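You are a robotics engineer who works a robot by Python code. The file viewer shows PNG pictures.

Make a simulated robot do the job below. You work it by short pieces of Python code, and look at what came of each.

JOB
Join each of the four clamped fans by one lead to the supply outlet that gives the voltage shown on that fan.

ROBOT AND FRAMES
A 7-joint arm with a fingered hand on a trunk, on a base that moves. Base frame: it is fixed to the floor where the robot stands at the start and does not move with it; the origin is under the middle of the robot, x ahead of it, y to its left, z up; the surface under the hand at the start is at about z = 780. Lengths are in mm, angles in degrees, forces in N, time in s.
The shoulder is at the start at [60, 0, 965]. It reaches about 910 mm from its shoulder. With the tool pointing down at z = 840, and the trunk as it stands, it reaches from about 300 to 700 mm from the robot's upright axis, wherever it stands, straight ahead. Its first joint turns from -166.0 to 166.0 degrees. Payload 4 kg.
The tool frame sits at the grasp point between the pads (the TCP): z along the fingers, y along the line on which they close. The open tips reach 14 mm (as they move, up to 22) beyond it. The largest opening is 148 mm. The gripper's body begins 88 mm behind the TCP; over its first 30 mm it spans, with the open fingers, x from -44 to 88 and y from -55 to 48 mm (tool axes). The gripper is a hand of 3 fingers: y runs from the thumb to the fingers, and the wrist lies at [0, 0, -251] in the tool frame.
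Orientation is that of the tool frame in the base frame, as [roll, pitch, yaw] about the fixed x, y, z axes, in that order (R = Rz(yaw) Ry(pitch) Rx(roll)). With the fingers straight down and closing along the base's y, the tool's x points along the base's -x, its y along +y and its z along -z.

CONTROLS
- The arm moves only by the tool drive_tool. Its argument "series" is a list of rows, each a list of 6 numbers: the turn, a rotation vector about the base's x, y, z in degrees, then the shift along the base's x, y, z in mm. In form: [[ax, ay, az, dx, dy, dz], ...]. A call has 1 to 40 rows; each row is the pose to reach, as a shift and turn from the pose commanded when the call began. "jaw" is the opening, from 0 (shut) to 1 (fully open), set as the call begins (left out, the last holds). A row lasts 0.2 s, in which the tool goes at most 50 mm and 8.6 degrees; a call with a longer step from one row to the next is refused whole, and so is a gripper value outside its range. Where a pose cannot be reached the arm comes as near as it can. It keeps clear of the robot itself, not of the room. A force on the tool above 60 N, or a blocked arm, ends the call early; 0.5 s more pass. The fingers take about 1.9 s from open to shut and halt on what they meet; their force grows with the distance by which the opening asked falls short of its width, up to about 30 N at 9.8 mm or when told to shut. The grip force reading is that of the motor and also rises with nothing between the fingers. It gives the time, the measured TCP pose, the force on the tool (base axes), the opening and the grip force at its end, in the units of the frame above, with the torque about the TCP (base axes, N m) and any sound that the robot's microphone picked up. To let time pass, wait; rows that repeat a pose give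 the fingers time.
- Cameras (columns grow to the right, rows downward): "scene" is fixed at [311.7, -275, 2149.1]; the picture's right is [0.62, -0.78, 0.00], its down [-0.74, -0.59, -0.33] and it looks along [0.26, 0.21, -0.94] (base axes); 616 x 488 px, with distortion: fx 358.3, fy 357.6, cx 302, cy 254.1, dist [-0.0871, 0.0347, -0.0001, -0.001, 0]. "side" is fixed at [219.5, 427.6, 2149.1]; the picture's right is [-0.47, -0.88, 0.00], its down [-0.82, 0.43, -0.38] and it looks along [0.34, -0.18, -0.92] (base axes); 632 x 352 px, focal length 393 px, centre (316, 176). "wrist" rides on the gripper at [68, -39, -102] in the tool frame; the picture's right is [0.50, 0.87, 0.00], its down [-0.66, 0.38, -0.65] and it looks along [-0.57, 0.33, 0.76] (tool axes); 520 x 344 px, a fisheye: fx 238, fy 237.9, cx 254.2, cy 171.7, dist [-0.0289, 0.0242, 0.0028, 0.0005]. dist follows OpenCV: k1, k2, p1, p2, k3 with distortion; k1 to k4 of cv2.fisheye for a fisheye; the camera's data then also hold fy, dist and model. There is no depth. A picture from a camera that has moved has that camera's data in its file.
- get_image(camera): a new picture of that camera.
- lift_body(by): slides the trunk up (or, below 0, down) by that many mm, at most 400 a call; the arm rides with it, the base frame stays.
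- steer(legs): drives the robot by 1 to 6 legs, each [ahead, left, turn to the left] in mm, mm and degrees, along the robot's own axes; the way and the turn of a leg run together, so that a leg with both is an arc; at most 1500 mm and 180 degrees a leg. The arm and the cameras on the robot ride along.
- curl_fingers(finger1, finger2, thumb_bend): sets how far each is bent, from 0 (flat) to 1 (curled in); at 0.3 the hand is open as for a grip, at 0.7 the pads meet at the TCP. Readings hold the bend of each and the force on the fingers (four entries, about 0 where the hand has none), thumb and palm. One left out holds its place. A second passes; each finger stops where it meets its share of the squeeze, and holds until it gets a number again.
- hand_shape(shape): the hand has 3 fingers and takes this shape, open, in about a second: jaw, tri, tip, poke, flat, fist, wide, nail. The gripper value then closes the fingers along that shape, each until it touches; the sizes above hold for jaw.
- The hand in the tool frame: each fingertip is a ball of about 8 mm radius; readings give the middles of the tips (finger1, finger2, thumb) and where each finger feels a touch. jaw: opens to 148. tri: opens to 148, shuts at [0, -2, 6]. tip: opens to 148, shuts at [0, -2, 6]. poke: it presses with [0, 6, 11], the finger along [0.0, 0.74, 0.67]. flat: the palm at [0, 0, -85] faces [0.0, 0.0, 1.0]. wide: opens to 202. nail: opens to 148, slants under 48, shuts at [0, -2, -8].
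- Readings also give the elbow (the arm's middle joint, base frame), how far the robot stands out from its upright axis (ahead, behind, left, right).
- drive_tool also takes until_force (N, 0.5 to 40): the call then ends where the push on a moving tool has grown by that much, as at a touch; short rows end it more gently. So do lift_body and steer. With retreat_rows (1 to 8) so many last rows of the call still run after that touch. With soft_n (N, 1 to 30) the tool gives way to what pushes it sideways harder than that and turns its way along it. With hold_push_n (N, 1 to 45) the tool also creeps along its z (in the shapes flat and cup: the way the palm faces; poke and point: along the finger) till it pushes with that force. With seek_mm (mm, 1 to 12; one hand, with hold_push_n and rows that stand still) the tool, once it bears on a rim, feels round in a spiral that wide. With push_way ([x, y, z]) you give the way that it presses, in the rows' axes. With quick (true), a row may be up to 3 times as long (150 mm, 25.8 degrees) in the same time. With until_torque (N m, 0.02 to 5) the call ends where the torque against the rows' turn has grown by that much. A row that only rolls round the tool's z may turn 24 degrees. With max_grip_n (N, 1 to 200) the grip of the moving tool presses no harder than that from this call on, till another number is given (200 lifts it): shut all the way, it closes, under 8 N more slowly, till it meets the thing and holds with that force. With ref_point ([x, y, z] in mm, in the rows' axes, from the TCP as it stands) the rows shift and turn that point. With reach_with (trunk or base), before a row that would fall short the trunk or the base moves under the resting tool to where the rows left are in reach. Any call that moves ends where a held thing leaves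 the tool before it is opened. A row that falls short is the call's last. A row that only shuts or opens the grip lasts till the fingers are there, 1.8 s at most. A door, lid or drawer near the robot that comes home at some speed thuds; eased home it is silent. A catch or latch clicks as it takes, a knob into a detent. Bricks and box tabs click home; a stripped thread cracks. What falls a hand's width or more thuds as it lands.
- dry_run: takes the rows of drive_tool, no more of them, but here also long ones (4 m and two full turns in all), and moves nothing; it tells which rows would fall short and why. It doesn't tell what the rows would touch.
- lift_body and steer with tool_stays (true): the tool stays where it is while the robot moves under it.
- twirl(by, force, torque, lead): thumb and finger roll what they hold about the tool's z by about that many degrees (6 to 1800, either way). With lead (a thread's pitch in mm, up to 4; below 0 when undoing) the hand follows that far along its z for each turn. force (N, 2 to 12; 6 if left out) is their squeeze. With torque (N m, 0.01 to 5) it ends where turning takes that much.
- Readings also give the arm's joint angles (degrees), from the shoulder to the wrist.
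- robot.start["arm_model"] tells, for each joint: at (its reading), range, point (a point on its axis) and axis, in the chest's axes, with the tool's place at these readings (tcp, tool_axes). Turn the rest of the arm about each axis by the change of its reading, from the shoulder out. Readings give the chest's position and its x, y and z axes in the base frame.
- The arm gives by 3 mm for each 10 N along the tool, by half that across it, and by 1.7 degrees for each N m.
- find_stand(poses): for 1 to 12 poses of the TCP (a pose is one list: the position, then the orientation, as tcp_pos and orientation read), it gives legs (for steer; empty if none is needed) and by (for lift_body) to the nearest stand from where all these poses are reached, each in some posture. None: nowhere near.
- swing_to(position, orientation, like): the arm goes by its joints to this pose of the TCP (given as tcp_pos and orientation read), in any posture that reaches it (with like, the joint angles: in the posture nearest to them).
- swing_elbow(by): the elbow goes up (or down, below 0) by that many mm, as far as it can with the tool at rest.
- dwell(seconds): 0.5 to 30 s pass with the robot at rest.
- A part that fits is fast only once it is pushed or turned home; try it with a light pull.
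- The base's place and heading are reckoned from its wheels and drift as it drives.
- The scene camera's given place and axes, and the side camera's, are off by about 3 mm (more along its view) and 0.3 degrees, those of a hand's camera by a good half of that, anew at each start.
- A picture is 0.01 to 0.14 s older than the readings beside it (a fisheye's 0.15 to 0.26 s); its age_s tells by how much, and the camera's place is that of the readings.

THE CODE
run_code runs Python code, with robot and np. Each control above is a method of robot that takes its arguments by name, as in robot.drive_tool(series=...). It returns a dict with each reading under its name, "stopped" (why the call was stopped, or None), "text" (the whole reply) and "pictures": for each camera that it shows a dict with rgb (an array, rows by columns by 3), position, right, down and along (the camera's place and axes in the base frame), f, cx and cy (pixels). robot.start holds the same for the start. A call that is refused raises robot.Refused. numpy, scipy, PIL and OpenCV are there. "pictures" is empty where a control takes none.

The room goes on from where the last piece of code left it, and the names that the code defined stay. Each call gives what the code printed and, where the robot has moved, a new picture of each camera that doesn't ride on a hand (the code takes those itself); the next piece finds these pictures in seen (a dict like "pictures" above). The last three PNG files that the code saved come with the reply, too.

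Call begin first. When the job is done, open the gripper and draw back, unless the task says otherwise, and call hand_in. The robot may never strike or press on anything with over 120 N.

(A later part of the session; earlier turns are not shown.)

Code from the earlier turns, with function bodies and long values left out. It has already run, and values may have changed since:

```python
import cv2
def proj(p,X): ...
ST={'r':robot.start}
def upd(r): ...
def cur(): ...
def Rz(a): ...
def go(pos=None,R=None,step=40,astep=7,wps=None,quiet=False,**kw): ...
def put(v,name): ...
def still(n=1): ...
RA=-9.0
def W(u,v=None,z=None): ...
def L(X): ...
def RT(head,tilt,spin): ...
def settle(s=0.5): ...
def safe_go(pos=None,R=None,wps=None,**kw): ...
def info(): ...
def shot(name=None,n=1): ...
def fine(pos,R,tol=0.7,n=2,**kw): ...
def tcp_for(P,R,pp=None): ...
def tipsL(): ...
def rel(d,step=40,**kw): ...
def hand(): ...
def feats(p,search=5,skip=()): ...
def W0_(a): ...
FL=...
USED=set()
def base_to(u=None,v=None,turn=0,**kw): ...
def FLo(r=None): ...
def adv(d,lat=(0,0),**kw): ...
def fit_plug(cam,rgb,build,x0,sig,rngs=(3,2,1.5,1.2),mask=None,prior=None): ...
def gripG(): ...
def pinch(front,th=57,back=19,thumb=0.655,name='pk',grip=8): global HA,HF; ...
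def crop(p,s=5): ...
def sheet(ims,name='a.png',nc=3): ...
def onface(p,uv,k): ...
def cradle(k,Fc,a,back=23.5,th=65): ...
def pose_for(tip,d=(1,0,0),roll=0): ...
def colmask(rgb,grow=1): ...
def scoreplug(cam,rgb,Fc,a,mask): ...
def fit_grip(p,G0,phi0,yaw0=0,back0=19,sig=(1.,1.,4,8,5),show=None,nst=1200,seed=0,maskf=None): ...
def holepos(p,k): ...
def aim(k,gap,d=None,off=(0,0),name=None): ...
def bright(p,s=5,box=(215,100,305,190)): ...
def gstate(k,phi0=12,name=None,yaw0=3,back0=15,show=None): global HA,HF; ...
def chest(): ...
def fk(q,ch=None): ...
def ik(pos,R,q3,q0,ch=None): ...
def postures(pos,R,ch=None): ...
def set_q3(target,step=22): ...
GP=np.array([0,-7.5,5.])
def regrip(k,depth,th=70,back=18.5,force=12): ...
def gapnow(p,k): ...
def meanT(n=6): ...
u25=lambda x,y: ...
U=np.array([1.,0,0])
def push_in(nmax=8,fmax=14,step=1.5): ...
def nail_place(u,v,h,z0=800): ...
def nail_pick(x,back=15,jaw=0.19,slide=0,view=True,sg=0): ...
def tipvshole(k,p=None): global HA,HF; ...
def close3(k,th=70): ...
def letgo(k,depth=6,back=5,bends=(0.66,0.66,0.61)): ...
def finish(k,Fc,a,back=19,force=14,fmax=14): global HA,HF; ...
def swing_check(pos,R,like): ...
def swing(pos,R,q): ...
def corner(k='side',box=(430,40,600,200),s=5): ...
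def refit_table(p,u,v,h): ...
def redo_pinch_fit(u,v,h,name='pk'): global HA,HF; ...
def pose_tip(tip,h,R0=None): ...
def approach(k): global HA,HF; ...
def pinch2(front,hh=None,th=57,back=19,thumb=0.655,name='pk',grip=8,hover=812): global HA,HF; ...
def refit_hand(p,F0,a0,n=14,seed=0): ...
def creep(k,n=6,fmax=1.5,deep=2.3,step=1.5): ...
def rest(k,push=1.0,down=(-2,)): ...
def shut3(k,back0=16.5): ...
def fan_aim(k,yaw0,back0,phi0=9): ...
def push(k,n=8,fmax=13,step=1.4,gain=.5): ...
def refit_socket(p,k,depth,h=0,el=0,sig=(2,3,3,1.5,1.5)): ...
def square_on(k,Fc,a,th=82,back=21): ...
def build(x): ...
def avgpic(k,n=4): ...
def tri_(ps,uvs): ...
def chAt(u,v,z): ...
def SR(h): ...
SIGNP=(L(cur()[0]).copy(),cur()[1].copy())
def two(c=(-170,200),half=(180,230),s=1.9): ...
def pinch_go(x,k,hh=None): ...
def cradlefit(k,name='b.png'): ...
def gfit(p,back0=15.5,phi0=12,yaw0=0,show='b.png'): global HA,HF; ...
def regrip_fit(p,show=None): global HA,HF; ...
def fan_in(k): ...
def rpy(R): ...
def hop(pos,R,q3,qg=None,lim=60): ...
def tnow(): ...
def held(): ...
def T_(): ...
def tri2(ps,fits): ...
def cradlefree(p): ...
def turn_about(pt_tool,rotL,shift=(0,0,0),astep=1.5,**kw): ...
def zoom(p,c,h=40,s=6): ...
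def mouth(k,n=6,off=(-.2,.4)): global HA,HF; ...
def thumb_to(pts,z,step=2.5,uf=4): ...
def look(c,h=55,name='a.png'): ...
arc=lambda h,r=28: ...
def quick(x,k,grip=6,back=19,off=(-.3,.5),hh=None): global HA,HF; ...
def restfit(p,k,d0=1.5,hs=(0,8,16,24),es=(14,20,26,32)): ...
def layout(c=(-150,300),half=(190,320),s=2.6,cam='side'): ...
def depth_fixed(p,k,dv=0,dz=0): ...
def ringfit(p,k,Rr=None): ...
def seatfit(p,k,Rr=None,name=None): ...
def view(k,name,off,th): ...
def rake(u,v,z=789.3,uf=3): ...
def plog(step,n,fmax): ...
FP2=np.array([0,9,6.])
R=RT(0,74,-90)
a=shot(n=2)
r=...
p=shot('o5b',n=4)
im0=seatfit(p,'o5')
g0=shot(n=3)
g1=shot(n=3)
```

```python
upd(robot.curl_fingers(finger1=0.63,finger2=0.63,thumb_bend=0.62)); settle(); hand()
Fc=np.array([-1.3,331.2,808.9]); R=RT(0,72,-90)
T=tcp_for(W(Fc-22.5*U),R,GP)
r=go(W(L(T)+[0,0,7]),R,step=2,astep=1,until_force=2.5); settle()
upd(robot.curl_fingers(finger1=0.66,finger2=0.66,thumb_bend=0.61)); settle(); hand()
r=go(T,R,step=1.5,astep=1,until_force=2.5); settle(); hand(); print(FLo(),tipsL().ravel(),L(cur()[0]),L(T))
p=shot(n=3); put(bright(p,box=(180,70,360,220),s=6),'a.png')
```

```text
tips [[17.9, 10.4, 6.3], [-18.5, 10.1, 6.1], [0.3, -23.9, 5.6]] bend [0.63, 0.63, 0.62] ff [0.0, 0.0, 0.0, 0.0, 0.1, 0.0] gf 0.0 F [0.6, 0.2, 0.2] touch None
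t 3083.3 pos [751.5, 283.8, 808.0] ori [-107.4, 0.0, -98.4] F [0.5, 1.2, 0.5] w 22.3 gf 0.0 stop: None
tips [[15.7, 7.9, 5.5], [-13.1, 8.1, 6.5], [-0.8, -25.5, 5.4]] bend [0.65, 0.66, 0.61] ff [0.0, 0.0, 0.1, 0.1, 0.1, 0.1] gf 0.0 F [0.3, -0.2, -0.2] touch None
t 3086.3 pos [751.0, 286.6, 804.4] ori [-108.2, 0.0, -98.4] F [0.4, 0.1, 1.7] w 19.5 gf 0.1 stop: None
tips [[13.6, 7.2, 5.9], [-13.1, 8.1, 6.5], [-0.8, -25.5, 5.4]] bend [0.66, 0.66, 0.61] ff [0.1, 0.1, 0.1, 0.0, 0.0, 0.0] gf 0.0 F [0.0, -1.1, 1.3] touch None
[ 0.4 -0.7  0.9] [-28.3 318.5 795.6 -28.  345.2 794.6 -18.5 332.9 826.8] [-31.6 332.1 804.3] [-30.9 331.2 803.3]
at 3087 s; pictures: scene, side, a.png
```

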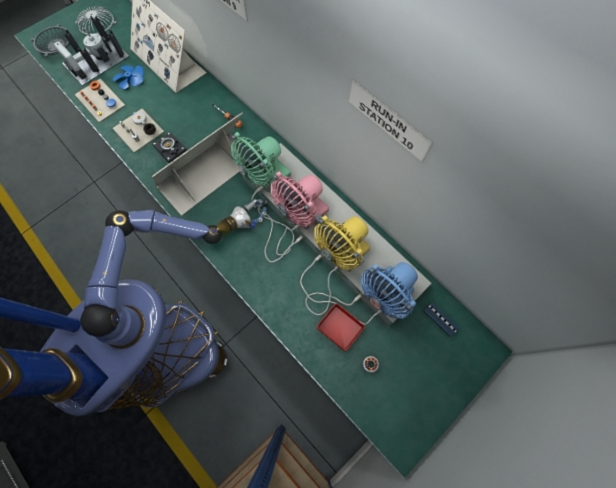

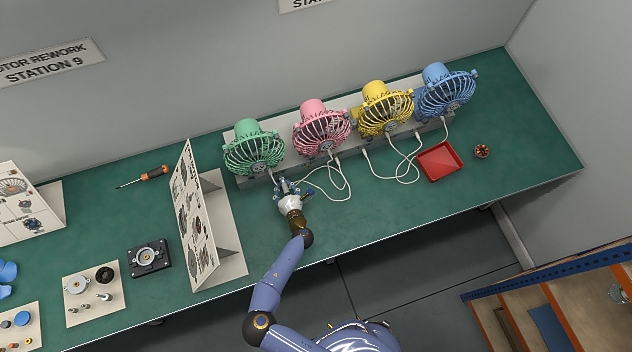

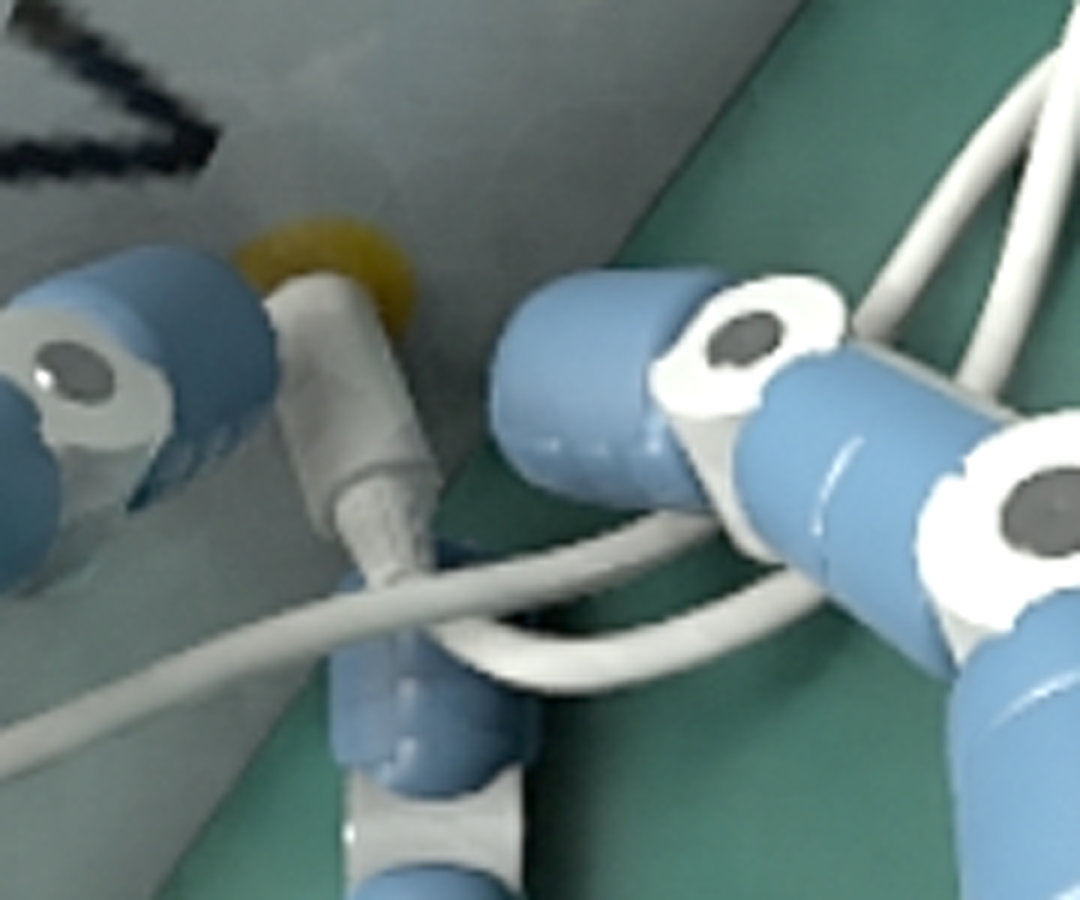

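```python
rel([2.5,-.5,0],step=1.25,quiet=True,until_force=3); settle()
upd(robot.drive_tool(series=still(6),jaw=0,max_grip_n=5)); settle(); hand(); print(FLo())
upd(robot.drive_tool(series=still(4),jaw=0,max_grip_n=14)); settle(); hand(); print(FLo(),tipsL().ravel())
pp,R=cur(); HF=R.T@(W(Fc)-pp); HA=R.T@Rz(RA)@U
g0=shot(n=3); print(L(cur()[0]))
plog(1.2,9,13.5)
g1=shot(n=3); put(np.hstack([bright(g,box=(200,80,320,200),s=6) for g in (g0,g1)]),'a.png'); hand()
```

```text
tips [[5.1, 2.0, 5.9], [-7.2, 4.3, 6.1], [0.2, -18.9, 6.1]] bend [0.71, 0.7, 0.63] ff [2.7, 2.6, 0.1, 0.1, 3.3, 0.0] gf 3.6 F [0.4, -2.3, 0.1] touch [[1.0, -1.8, 4.8], [-5.2, -0.6, 4.1], [-0.8, -14.2, 7.4]]
[ 0.3 -0.6  0.2]
tips [[3.9, 1.4, 6.6], [-4.4, 3.9, 5.1], [-0.3, -19.7, 5.6]] bend [0.71, 0.71, 0.63] ff [12.2, 10.9, 0.1, 0.1, 13.3, 0.0] gf 13.6 F [1.1, -2.1, 1.3] touch [[-0.4, -1.0, 4.7], [-3.1, 0.6, 3.9], [-1.1, -14.1, 6.8]]
[ 1.9 -1.5  1. ] [-24.2 326.8 801.7 -26.4 335.1 799.8 -18.5 330.9 822.1]
[-30.  330.7 805.1]
tcp [-30.7 330.9 805.1] tips u [-24.8 -27.  -19.2] F [ 1.2 -2.5  2. ] touch z [5.0, 4.6, 7.0]  
tcp [-30.3 330.8 805.2] tips u [-24.5 -26.7 -19.9] F [-1.4 -2.7  1.9] touch z [4.9, 4.0, 6.6]  
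tcp [-28.4 330.2 805.4] tips u [-23.5 -25.1 -17.9] F [-5.6 -2.   1.8] touch z [5.2, 3.5, 7.0]  
tcp [-28.  330.1 805.7] tips u [-24.5 -24.7 -17.3] F [-9.6 -1.7  1.4] touch z [4.6, 4.0, 6.2]  
tcp [-27.9 331.  806.2] tips u [-24.4 -24.  -17.2] F [-10.6  -1.5   0.1] touch z [4.5, 3.9, 5.9]  
tcp [-27.6 330.7 806.2] tips u [-24.1 -23.7 -16.9] F [-10.6  -1.1   0.7] touch z [5.4, None, 5.9]  
tcp [-26.2 329.9 806.1] tips u [-22.7 -22.2 -15.5] F [-13.2  -1.    0.4] touch z [5.6, None, 6.2]  
tcp [-25.4 328.5 805.3] tips u [-21.9 -21.4 -15.9] F [-15.1  -1.4   0.7] touch z [4.7, None, 5.6]  
tips [[3.0, 1.9, 4.3], [-3.5, 4.5, 5.6], [-0.2, -17.2, 4.3]] bend [0.72, 0.71, 0.63] ff [19.4, 0.1, 0.1, 0.0, 14.8, 0.0] gf 14.8 F [-15.7, 0.3, 0.8] touch [[-0.3, 0.9, 4.7], None, [-1.2, -13.2, 5.6]]
at 3099 s; pictures: scene, side, a.png
```

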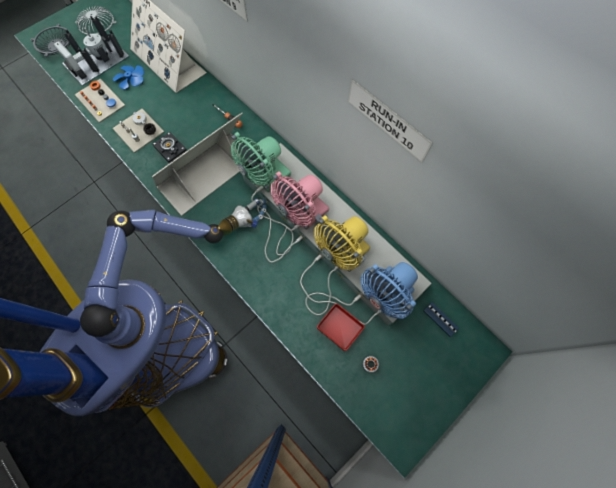

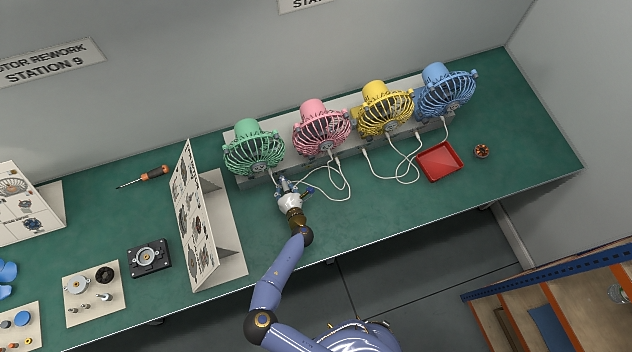

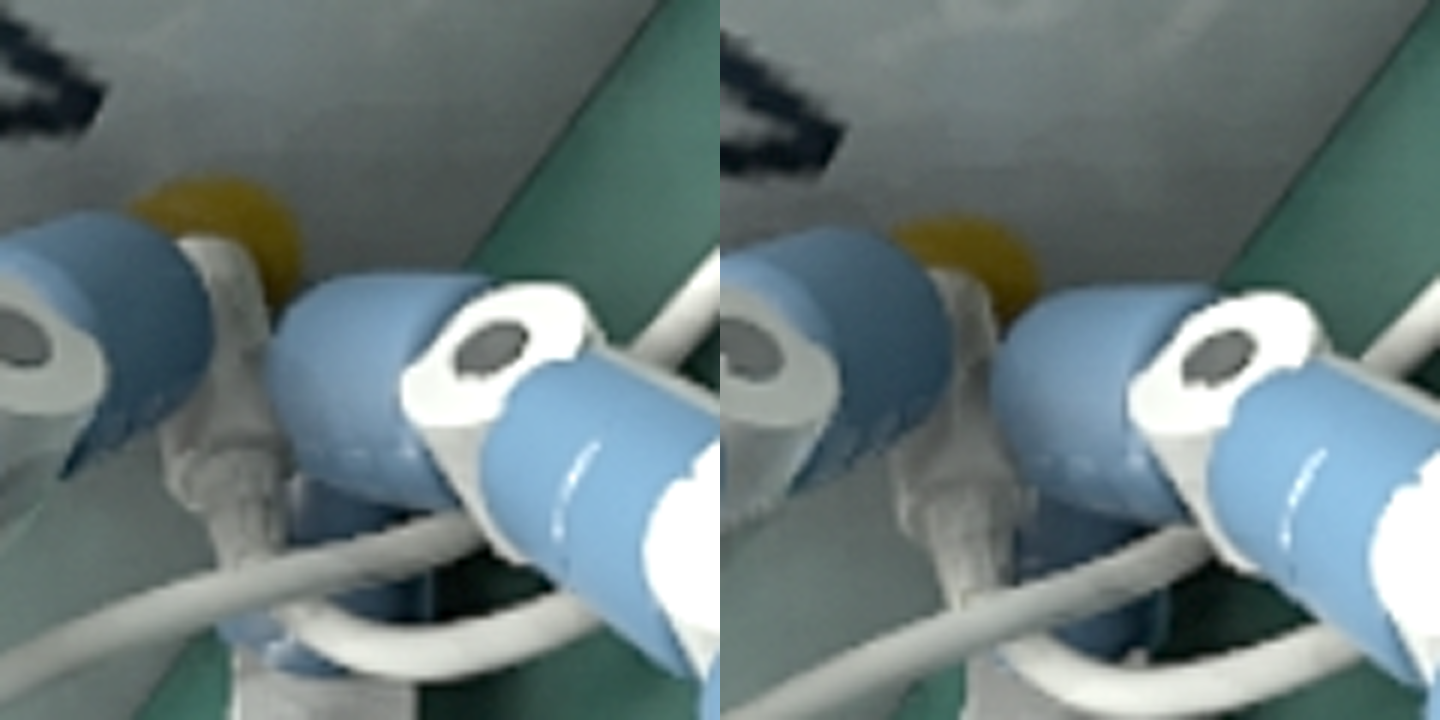

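```python
for i in range(6):
    F=FLo()
    if -F[0]<3: break
    plog(-min(2.0,-F[0]*.4),1,99)
upd(robot.curl_fingers(finger1=0.66,finger2=0.66,thumb_bend=0.61)); settle(); hand()
rel([-3,1.5,8],step=2,until_force=2.5,quiet=True); settle()
upd(robot.curl_fingers(finger1=0.63,finger2=0.62,thumb_bend=0.60)); settle()
rel([-2,0,16],step=2,until_force=2.5,quiet=True); settle()
upd(robot.curl_fingers(finger1=0.63,finger2=0.62,thumb_bend=0.57)); settle(); hand(); print(FLo(),tipsL().ravel())
p=shot(n=3); put(cv2.resize(p['rgb'],(1300,860),interpolation=cv2.INTER_CUBIC),'a.png')
```

```text
tcp [-25.6 328.5 805.3] tips u [-22.1 -21.7 -16.2] F [-10.3  -1.4   0.2] touch z [5.3, None, 6.2]  
tcp [-24.8 329.1 806.6] tips u [-21.3 -20.9 -15.4] F [-6.8 -1.5  0.7] touch z [5.3, None, 5.5]  
tcp [-27.  330.  805.4] tips u [-23.5 -23.1 -16.2] F [-2.5 -0.3  0.7] touch z [4.2, None, 5.9]  
tips [[13.0, 7.3, 5.9], [-12.7, 7.5, 6.3], [0.1, -23.7, 6.5]] bend [0.67, 0.66, 0.61] ff [0.0, 0.0, 0.0, 0.0, 0.1, 0.0] gf 0.2 F [-0.1, 0.4, 0.2] touch None
tips [[17.9, 9.8, 6.3], [-19.1, 10.9, 6.2], [0.1, -34.1, 6.5]] bend [0.63, 0.62, 0.56] ff [0.0, 0.0, 0.0, 0.0, 0.0, 0.0] gf 0.1 F [-0.2, 0.5, 0.1] touch None
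[-0.2 -0.1 -0.1] [-28.9 311.6 818.8 -29.4 348.6 817.8 -15.  329.4 860.4]
at 3111 s; pictures: scene, side, a.png
```

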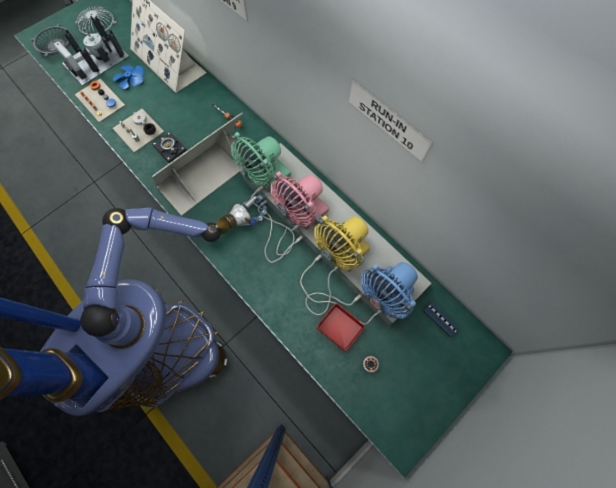

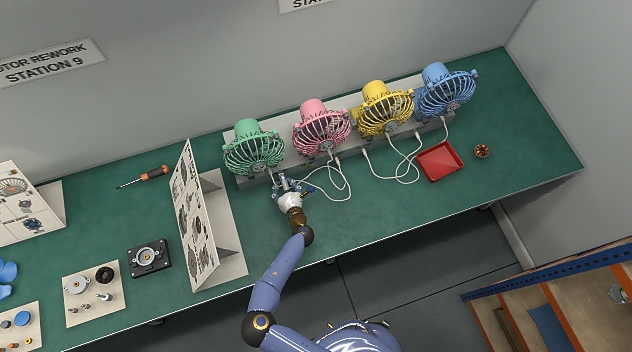

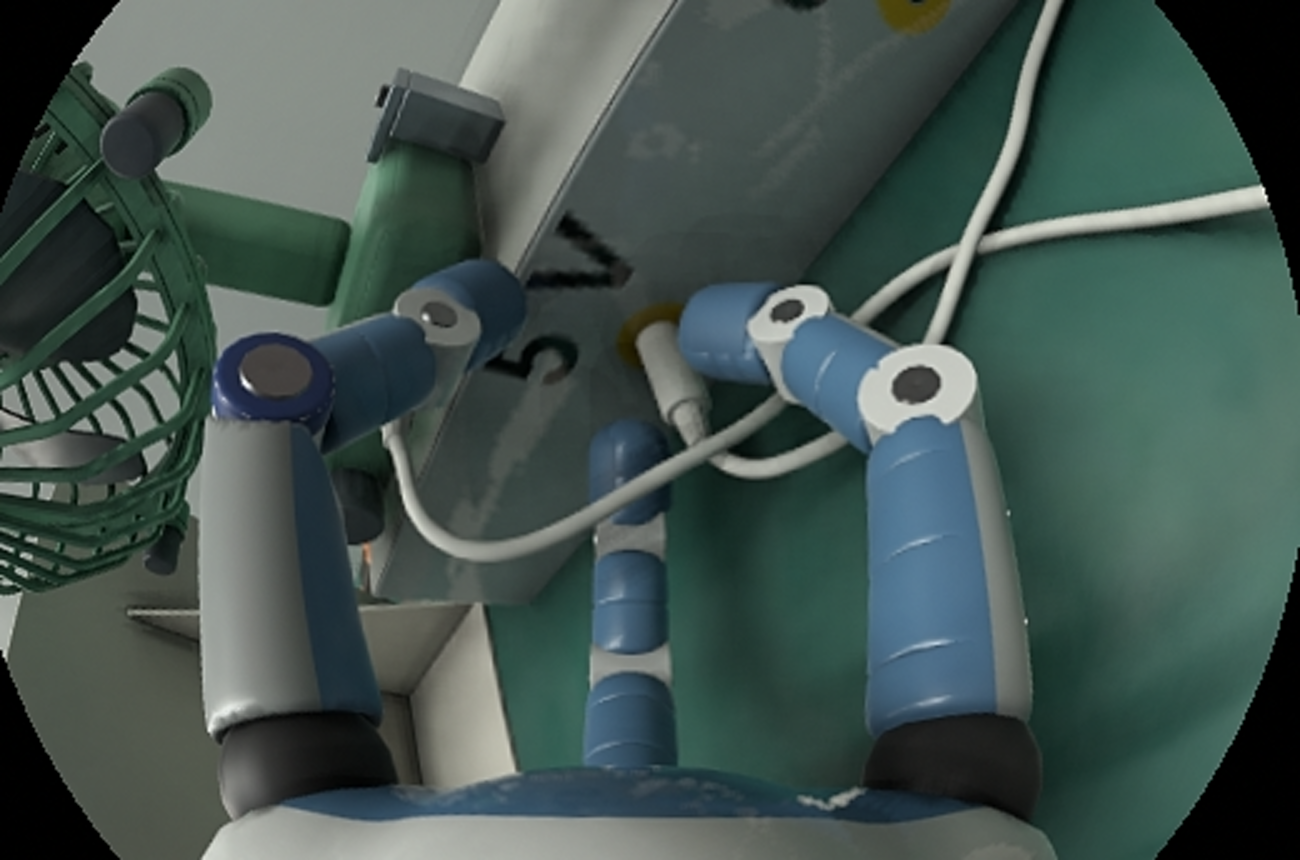

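```python
r=rel([-8,-2,8],step=2,until_force=2,quiet=True); r=rel([-30,-2,2],step=2.5,until_force=2); settle(); print(FLo(),tipsL().ravel())
p=shot(n=2); put(cv2.resize(p['rgb'],(1040,688),interpolation=cv2.INTER_CUBIC),'a.png')
```

```text
t 3115.9 pos [713.0, 287.0, 839.1] ori [-108.3, -0.1, -98.4] F [-0.6, 0.1, -0.7] w 32.6 gf 0.1 stop: None
[-0. -0.  0.] [-66.3 308.8 827.8 -66.8 345.8 826.8 -52.4 326.7 869.4]
at 3116 s; pictures: scene, side, a.png
```

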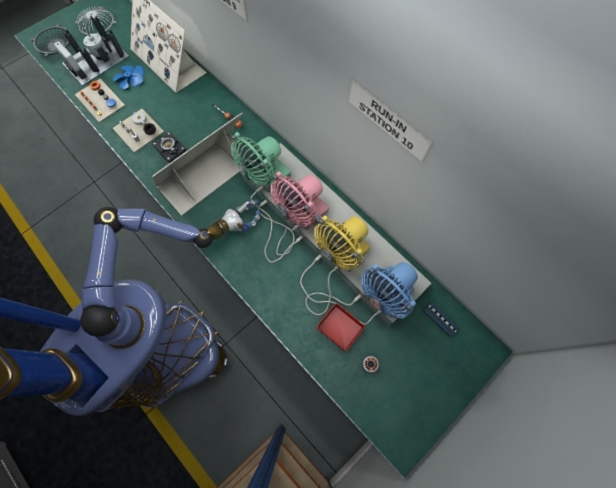

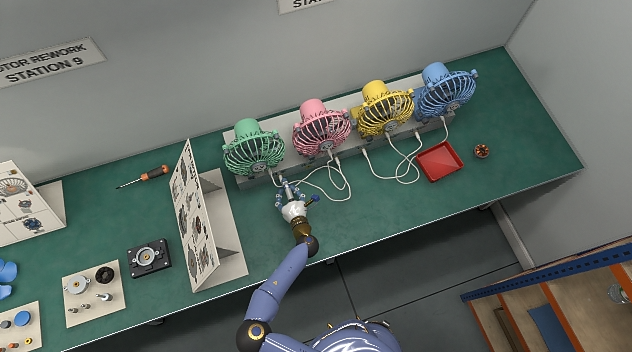

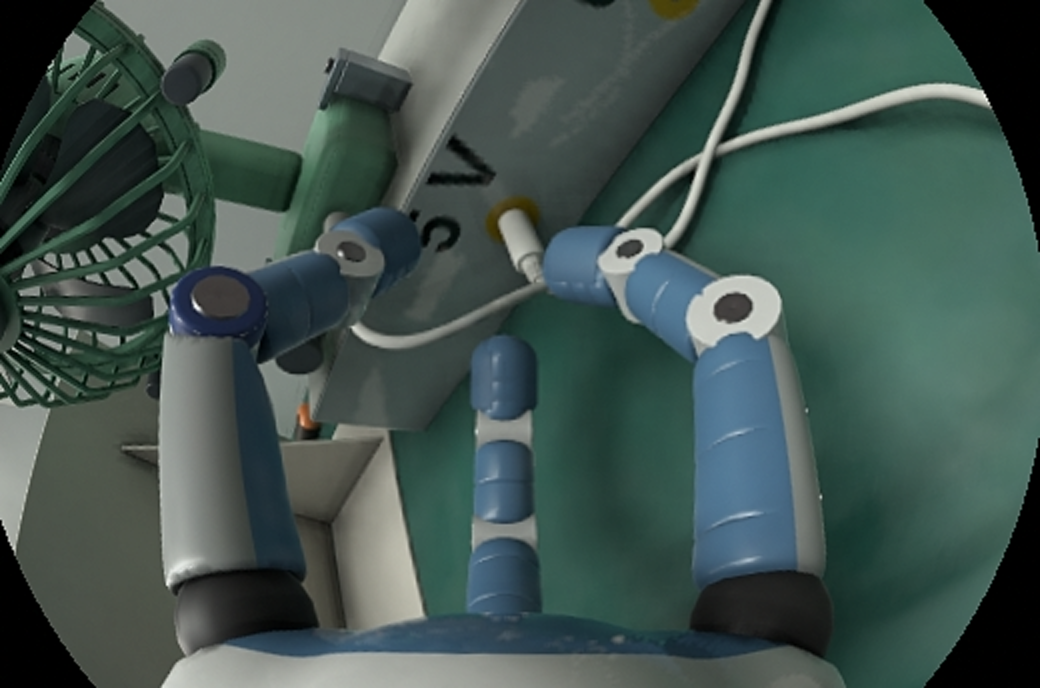

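```python
r=rel([-50,0,10],step=4,until_force=2); assert not r['stopped']
r=rel([-90,0,30],step=8,until_force=2.5); settle(); info()
put(layout(s=2.4),'a.png')
```

```text
t 3119.3 pos [663.2, 295.0, 849.3] ori [-108.3, -0.1, -98.4] F [0.0, -0.4, -0.2] w 32.6 gf 0.0 stop: None
t 3123.6 pos [573.1, 307.1, 879.7] ori [-108.3, 0.0, -98.5] F [-0.6, 0.3, 0.1] w 32.6 gf 0.1 stop: None
L tcp [-210.3  326.1  879.6] elbow [-597.5  586.1 1085.6] wrist [-448.6  325.6  958.4] q [-62.6, 74.5, -72.5, 139.8, -6.3, -62.7, -107.0] base [-13.4, 348.9, -0.4]
at 3124 s; pictures: scene, side, a.png
```

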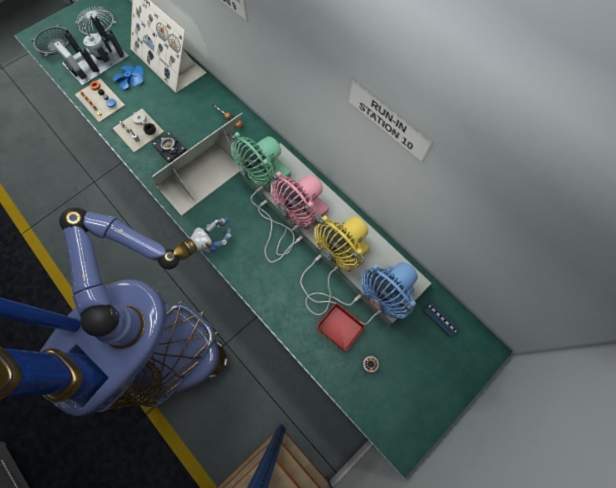

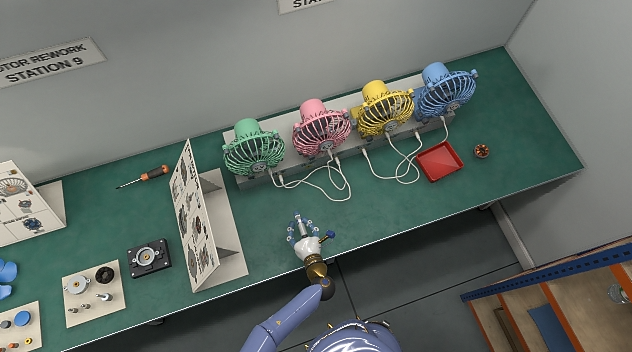

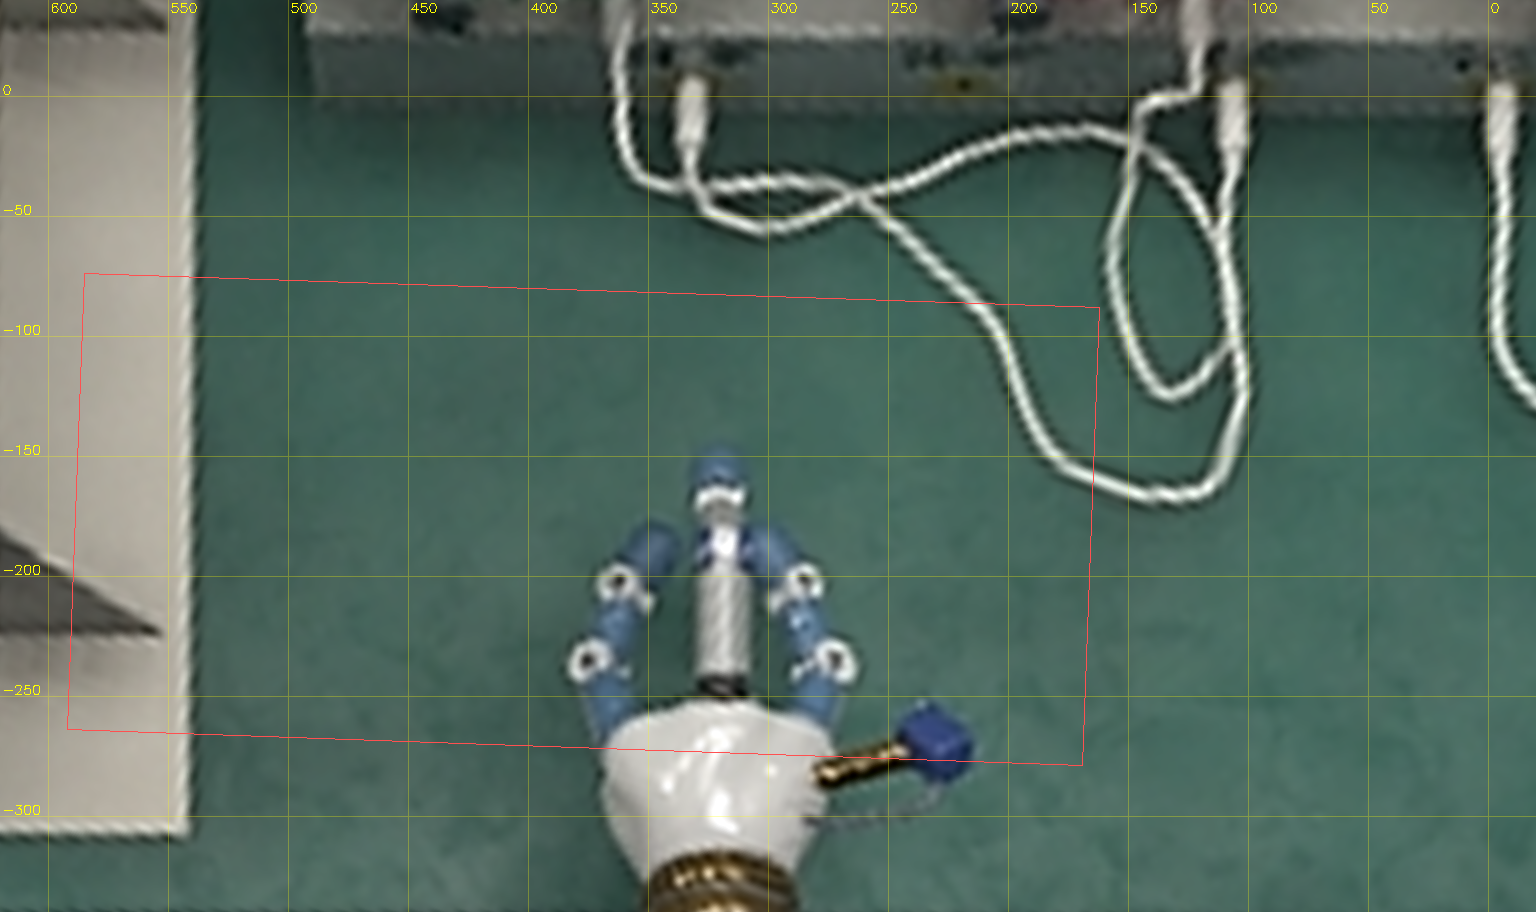

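```python
upd(robot.curl_fingers(finger1=0.45,finger2=0.62,thumb_bend=0.60)); settle(); F1=np.array(ST['r']['fingertips'][0]); print(F1)
R=RT(0,50,-90)
safe_go(wps=[(tcp_for(W(-160,238,850),R,F1),R),(tcp_for(W(-145,232,800),R,F1),R)],step=8,astep=3,until_force=3); settle()
T=tcp_for(W(-143,230,790.8),R,F1); go(T,R,step=2,until_force=2); fine(T,R,until_force=2); settle(); print(tipsL().ravel(),FLo())
r=go(tcp_for(W(-108,152,790.8),R,F1),R,step=4,until_force=3); settle(); print(tipsL().ravel(),FLo())
p=shot(n=2); put(cv2.resize(p['rgb'],(1040,688),interpolation=cv2.INTER_CUBIC),'a.png'); put(layout(s=2),'b.png')
```

```text
[45.2 27.1  6.2]
t 3131.4 pos [646.4, 246.4, 823.5] ori [-129.8, -0.2, -98.3] F [0.4, 0.3, -0.3] w 56.3 gf 0.0 stop: None
t 3133.4 pos [643.0, 244.7, 816.1] ori [-130.1, 0.1, -98.9] F [-0.8, 0.6, 0.6] w 56.3 gf 0.1 stop: None
[-143.7  227.5  789.5 -133.1  293.8  801.6 -109.2  275.   831.6] [-0.2  0.   0.1]
t 3139.8 pos [667.6, 162.6, 816.2] ori [-130.2, 0.2, -98.8] F [0.1, 0.0, -0.8] w 55.8 gf 0.0 stop: None
[-108.9  151.5  791.1  -98.1  216.6  804.   -74.2  197.5  833.7] [-0.  -0.2  0.5]
at 3140 s; pictures: scene, side, a.png, b.png
```

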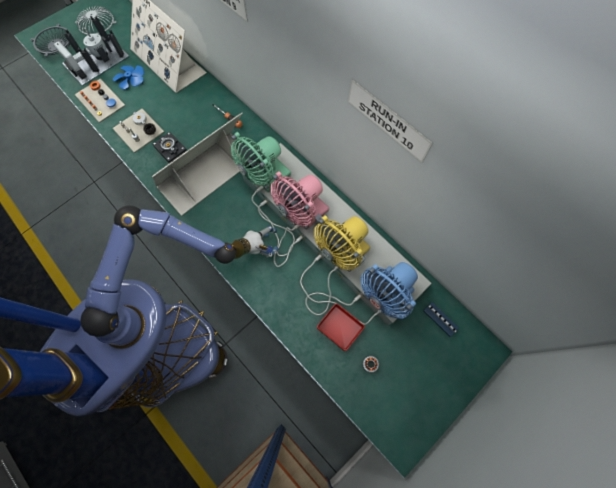

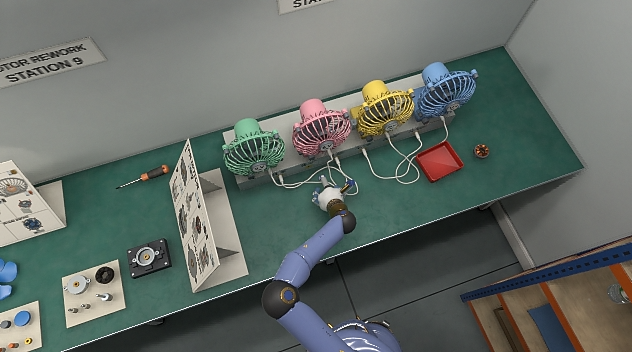

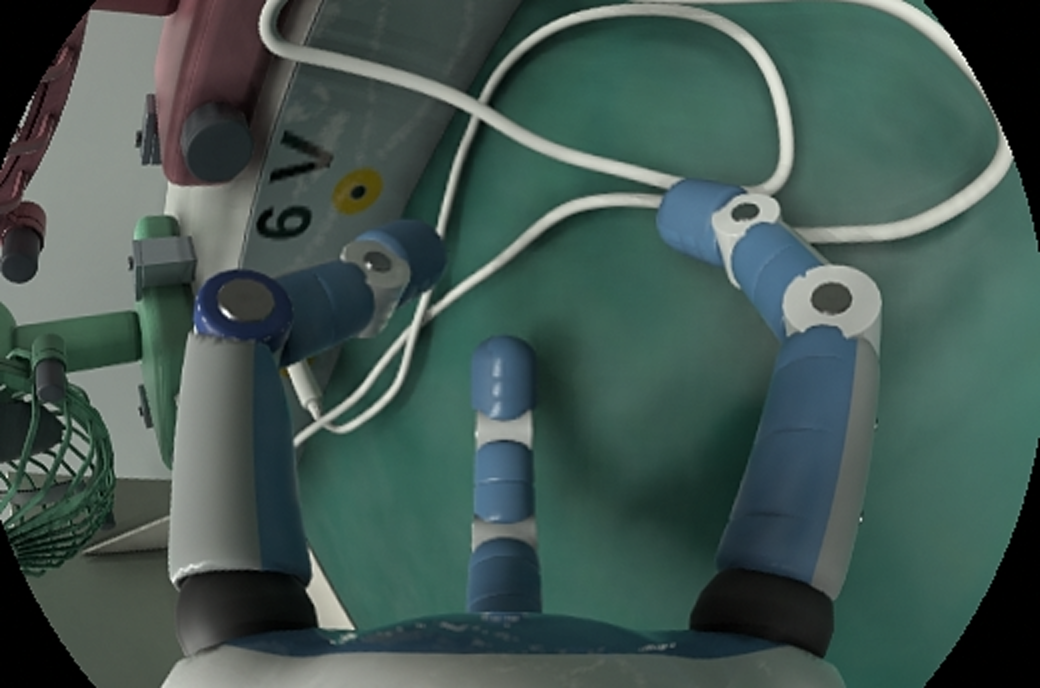

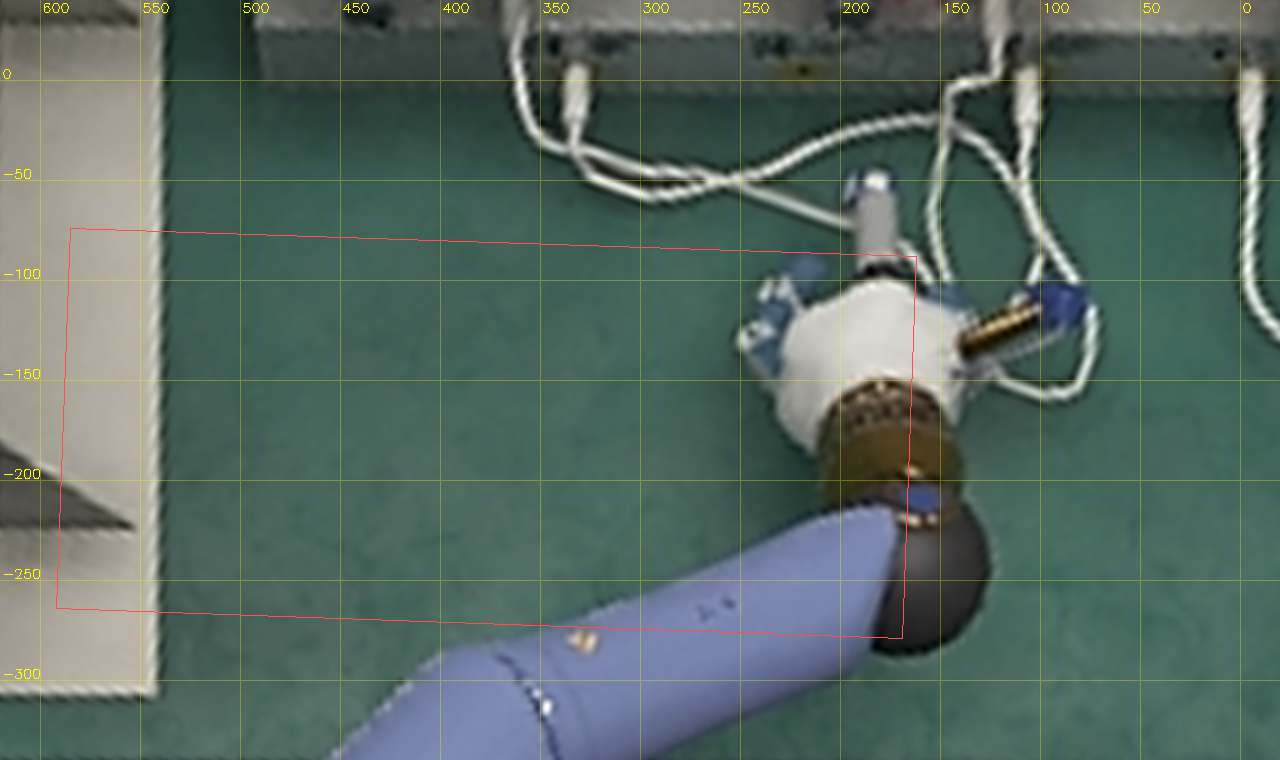

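```python
r=rel([-45,70,2],step=4,until_force=2.5); assert not r['stopped']
r=rel([-40,30,90],step=8,until_force=2.5); settle(); info(); print(FLo())
put(layout(s=2.4),'a.png')
print(SIGNP)
```

```text
t 3145.0 pos [635.1, 239.1, 818.4] ori [-130.0, 0.2, -98.8] F [0.1, -0.6, -0.3] w 56.1 gf 0.0 stop: None
t 3149.6 pos [599.2, 274.9, 907.5] ori [-130.0, 0.2, -98.8] F [-0.1, 0.1, -0.6] w 56.1 gf 0.1 stop: None
L tcp [-179.8  298.1  907.4] elbow [-577.2  510.3 1202.7] wrist [-372.1  298.4 1068.7] q [-53.9, 53.2, -79.6, 124.8, -58.0, -44.6, -89.9] base [-13.4, 348.9, -0.4]
[0.4 0.2 0. ]
(array([ -92.3,  592.1, 1026.1]), array([[-1. ,  0.1,  0.1],
       [ 0.2,  0.9,  0.5],
       [-0. ,  0.5, -0.9]]))
at 3150 s; pictures: scene, side, a.png
```

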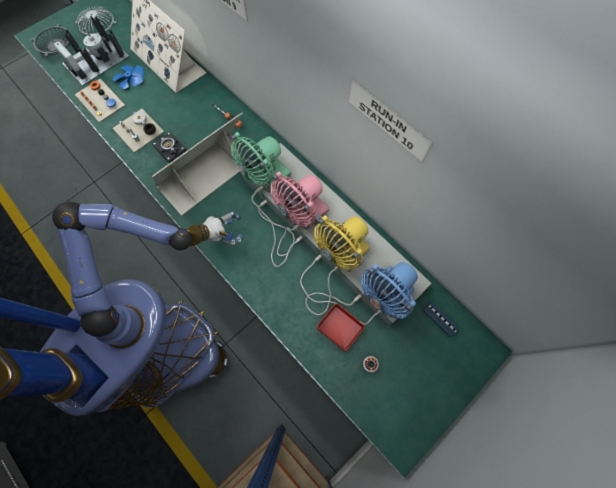

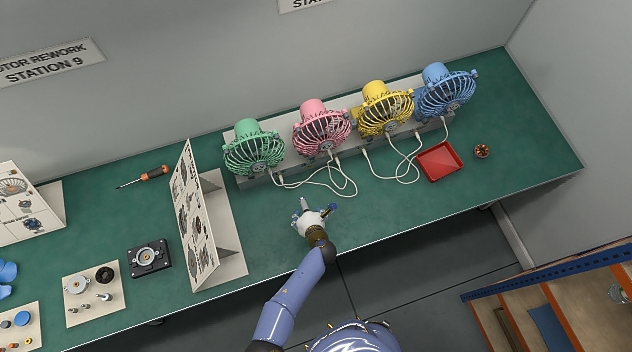

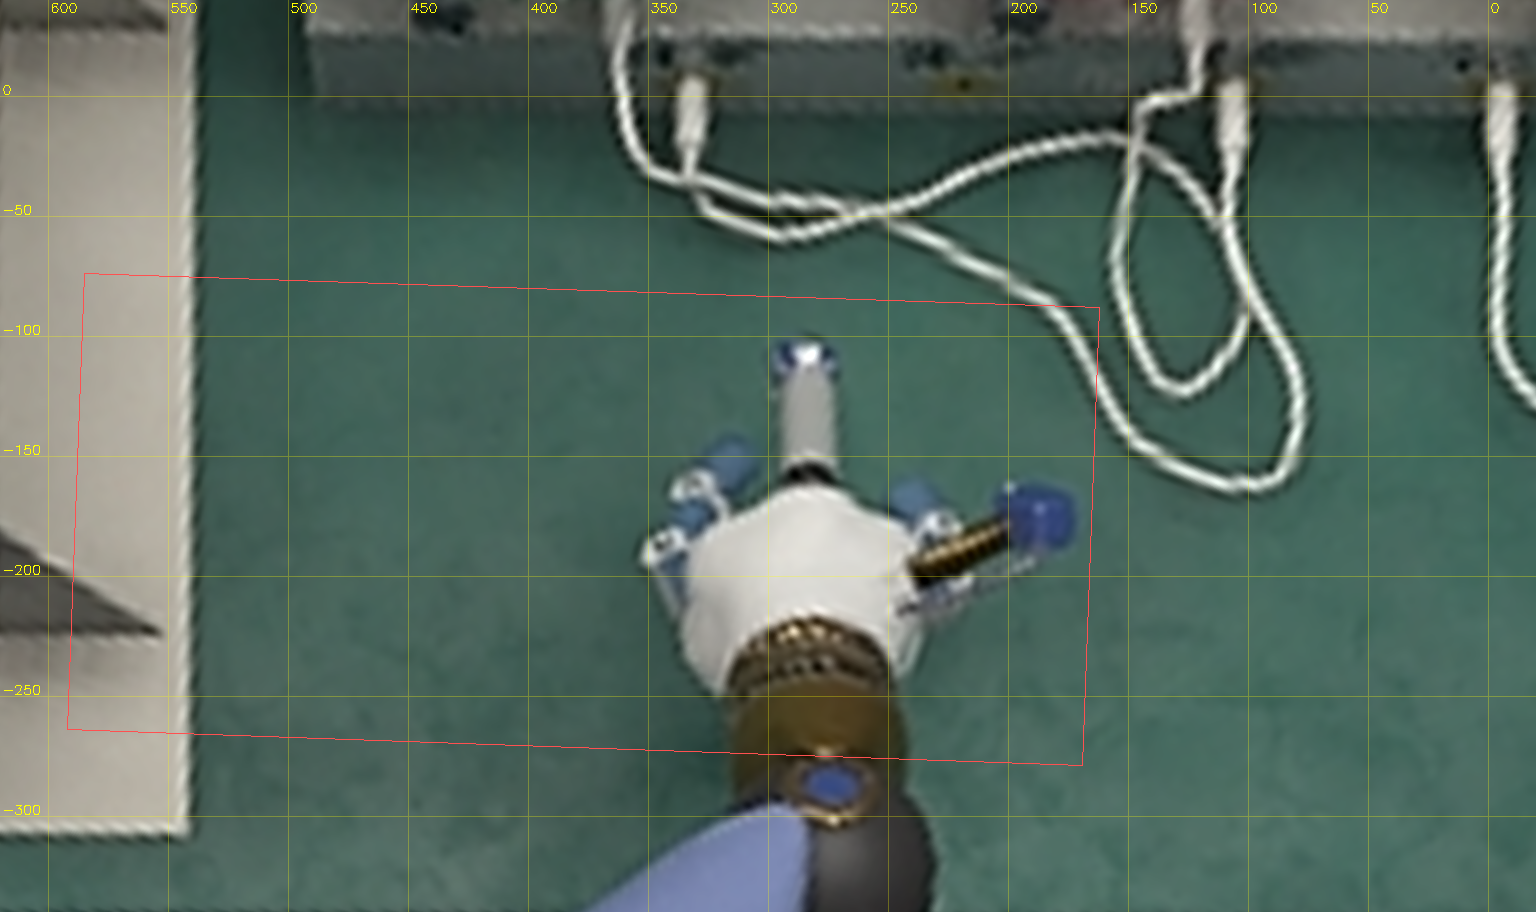

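```python
upd(robot.curl_fingers(finger1=0.60,finger2=0.60,thumb_bend=0.58))
R=RT(0,74,-90); safe_go(wps=[(W(-170,250,935),RT(0,62,-90)),(W(-150,139,935),R)],step=15,astep=3,until_force=4); info()
base_to(v=-10,until_force=15); info()
p=shot(n=2); put(cv2.resize(p['rgb'],(1300,860),interpolation=cv2.INTER_CUBIC),'a.png'); print(feats(p,12,USED))
```

```text
t 3158.6 pos [603.6, 113.3, 934.6] ori [-106.7, -0.2, -98.6] F [0.2, 0.3, -0.2] w 36.4 gf 0.0 stop: None
L tcp [-151.7  138.8  934.6] elbow [-461.7  426.7 1142.9] wrist [-392.1  139.4 1006.7] q [-24.9, 64.3, -74.0, 123.6, -26.7, -77.0, -114.3] base [-13.4, 348.9, -0.4]
t 3165.0 pos [562.1, -178.7, 935.2] ori [-106.7, -0.2, -98.7] F [-0.4, 0.1, 0.1] w 36.4 gf 0.0 stop: None
base L [-794.3  -14.3    0. ] -0.1
L tcp [-149.4 -156.1  935.2] elbow [-458.2  133.1 1143.7] wrist [-389.9 -155.1 1007.3] q [-24.9, 64.3, -74.1, 123.6, -26.7, -77.0, -114.3] base [-54.6, 57.2, -0.1]
{}
at 3165 s; pictures: scene, side, a.png
```

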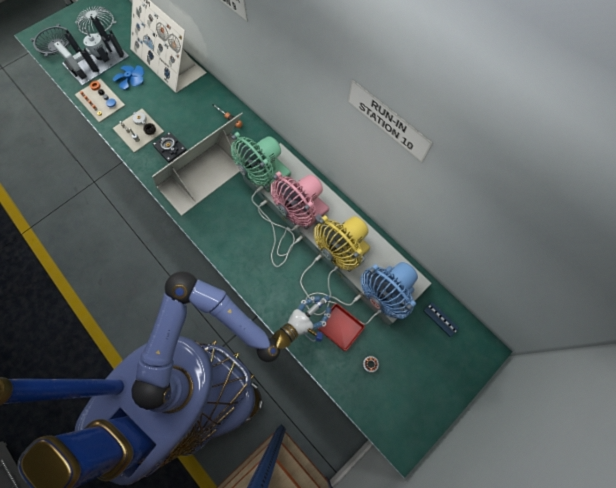

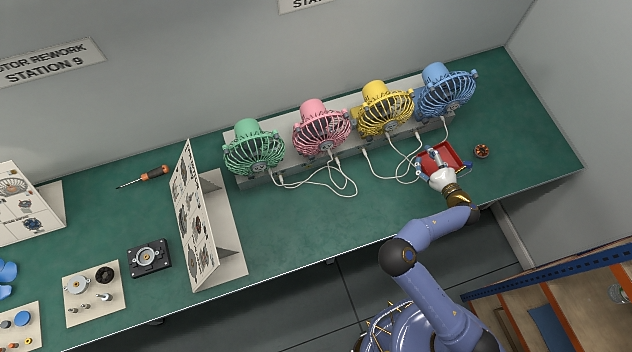

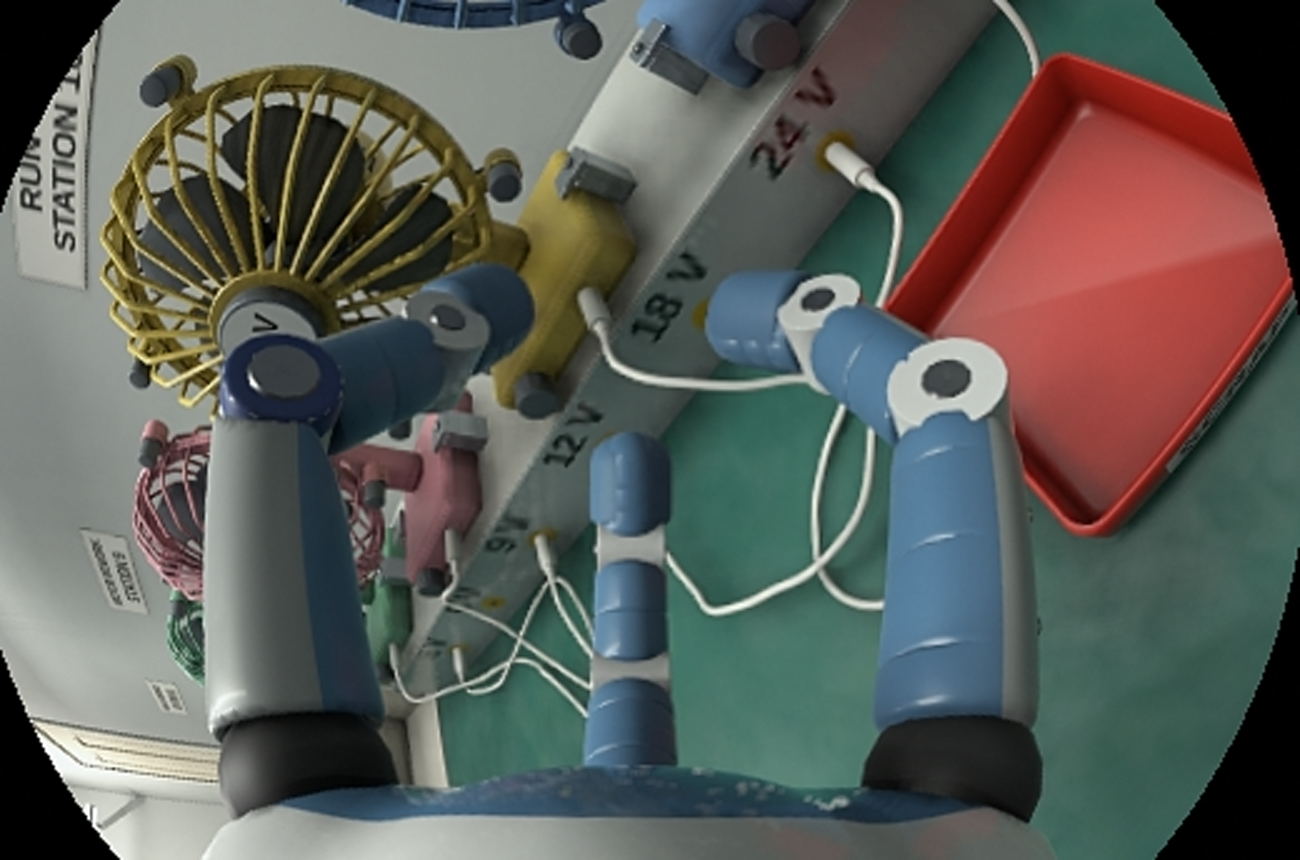

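```python
R=RT(0,76,-90); ps=[]
for t in [(-125,-150,890),(-120,-70,890)]:
    r=go(W(*t),R,step=10,astep=3,until_force=3,quiet=True); assert not r['stopped']; settle(); ps.append(shot(n=2))
print([feats(p,14,USED) for p in ps])
put(np.hstack([cv2.resize(p['rgb'],(780,516)) for p in ps]),'a.png')
print([proj(p,W(FL['o18'])) for p in ps])
```

```text
[{'o18': array([270.1, 126. ])}, {'o18': array([312.4,  74.6])}]
[array([272.6, 124.5]), array([315.7,  73.5])]
at 3172 s; pictures: scene, side, a.png
```

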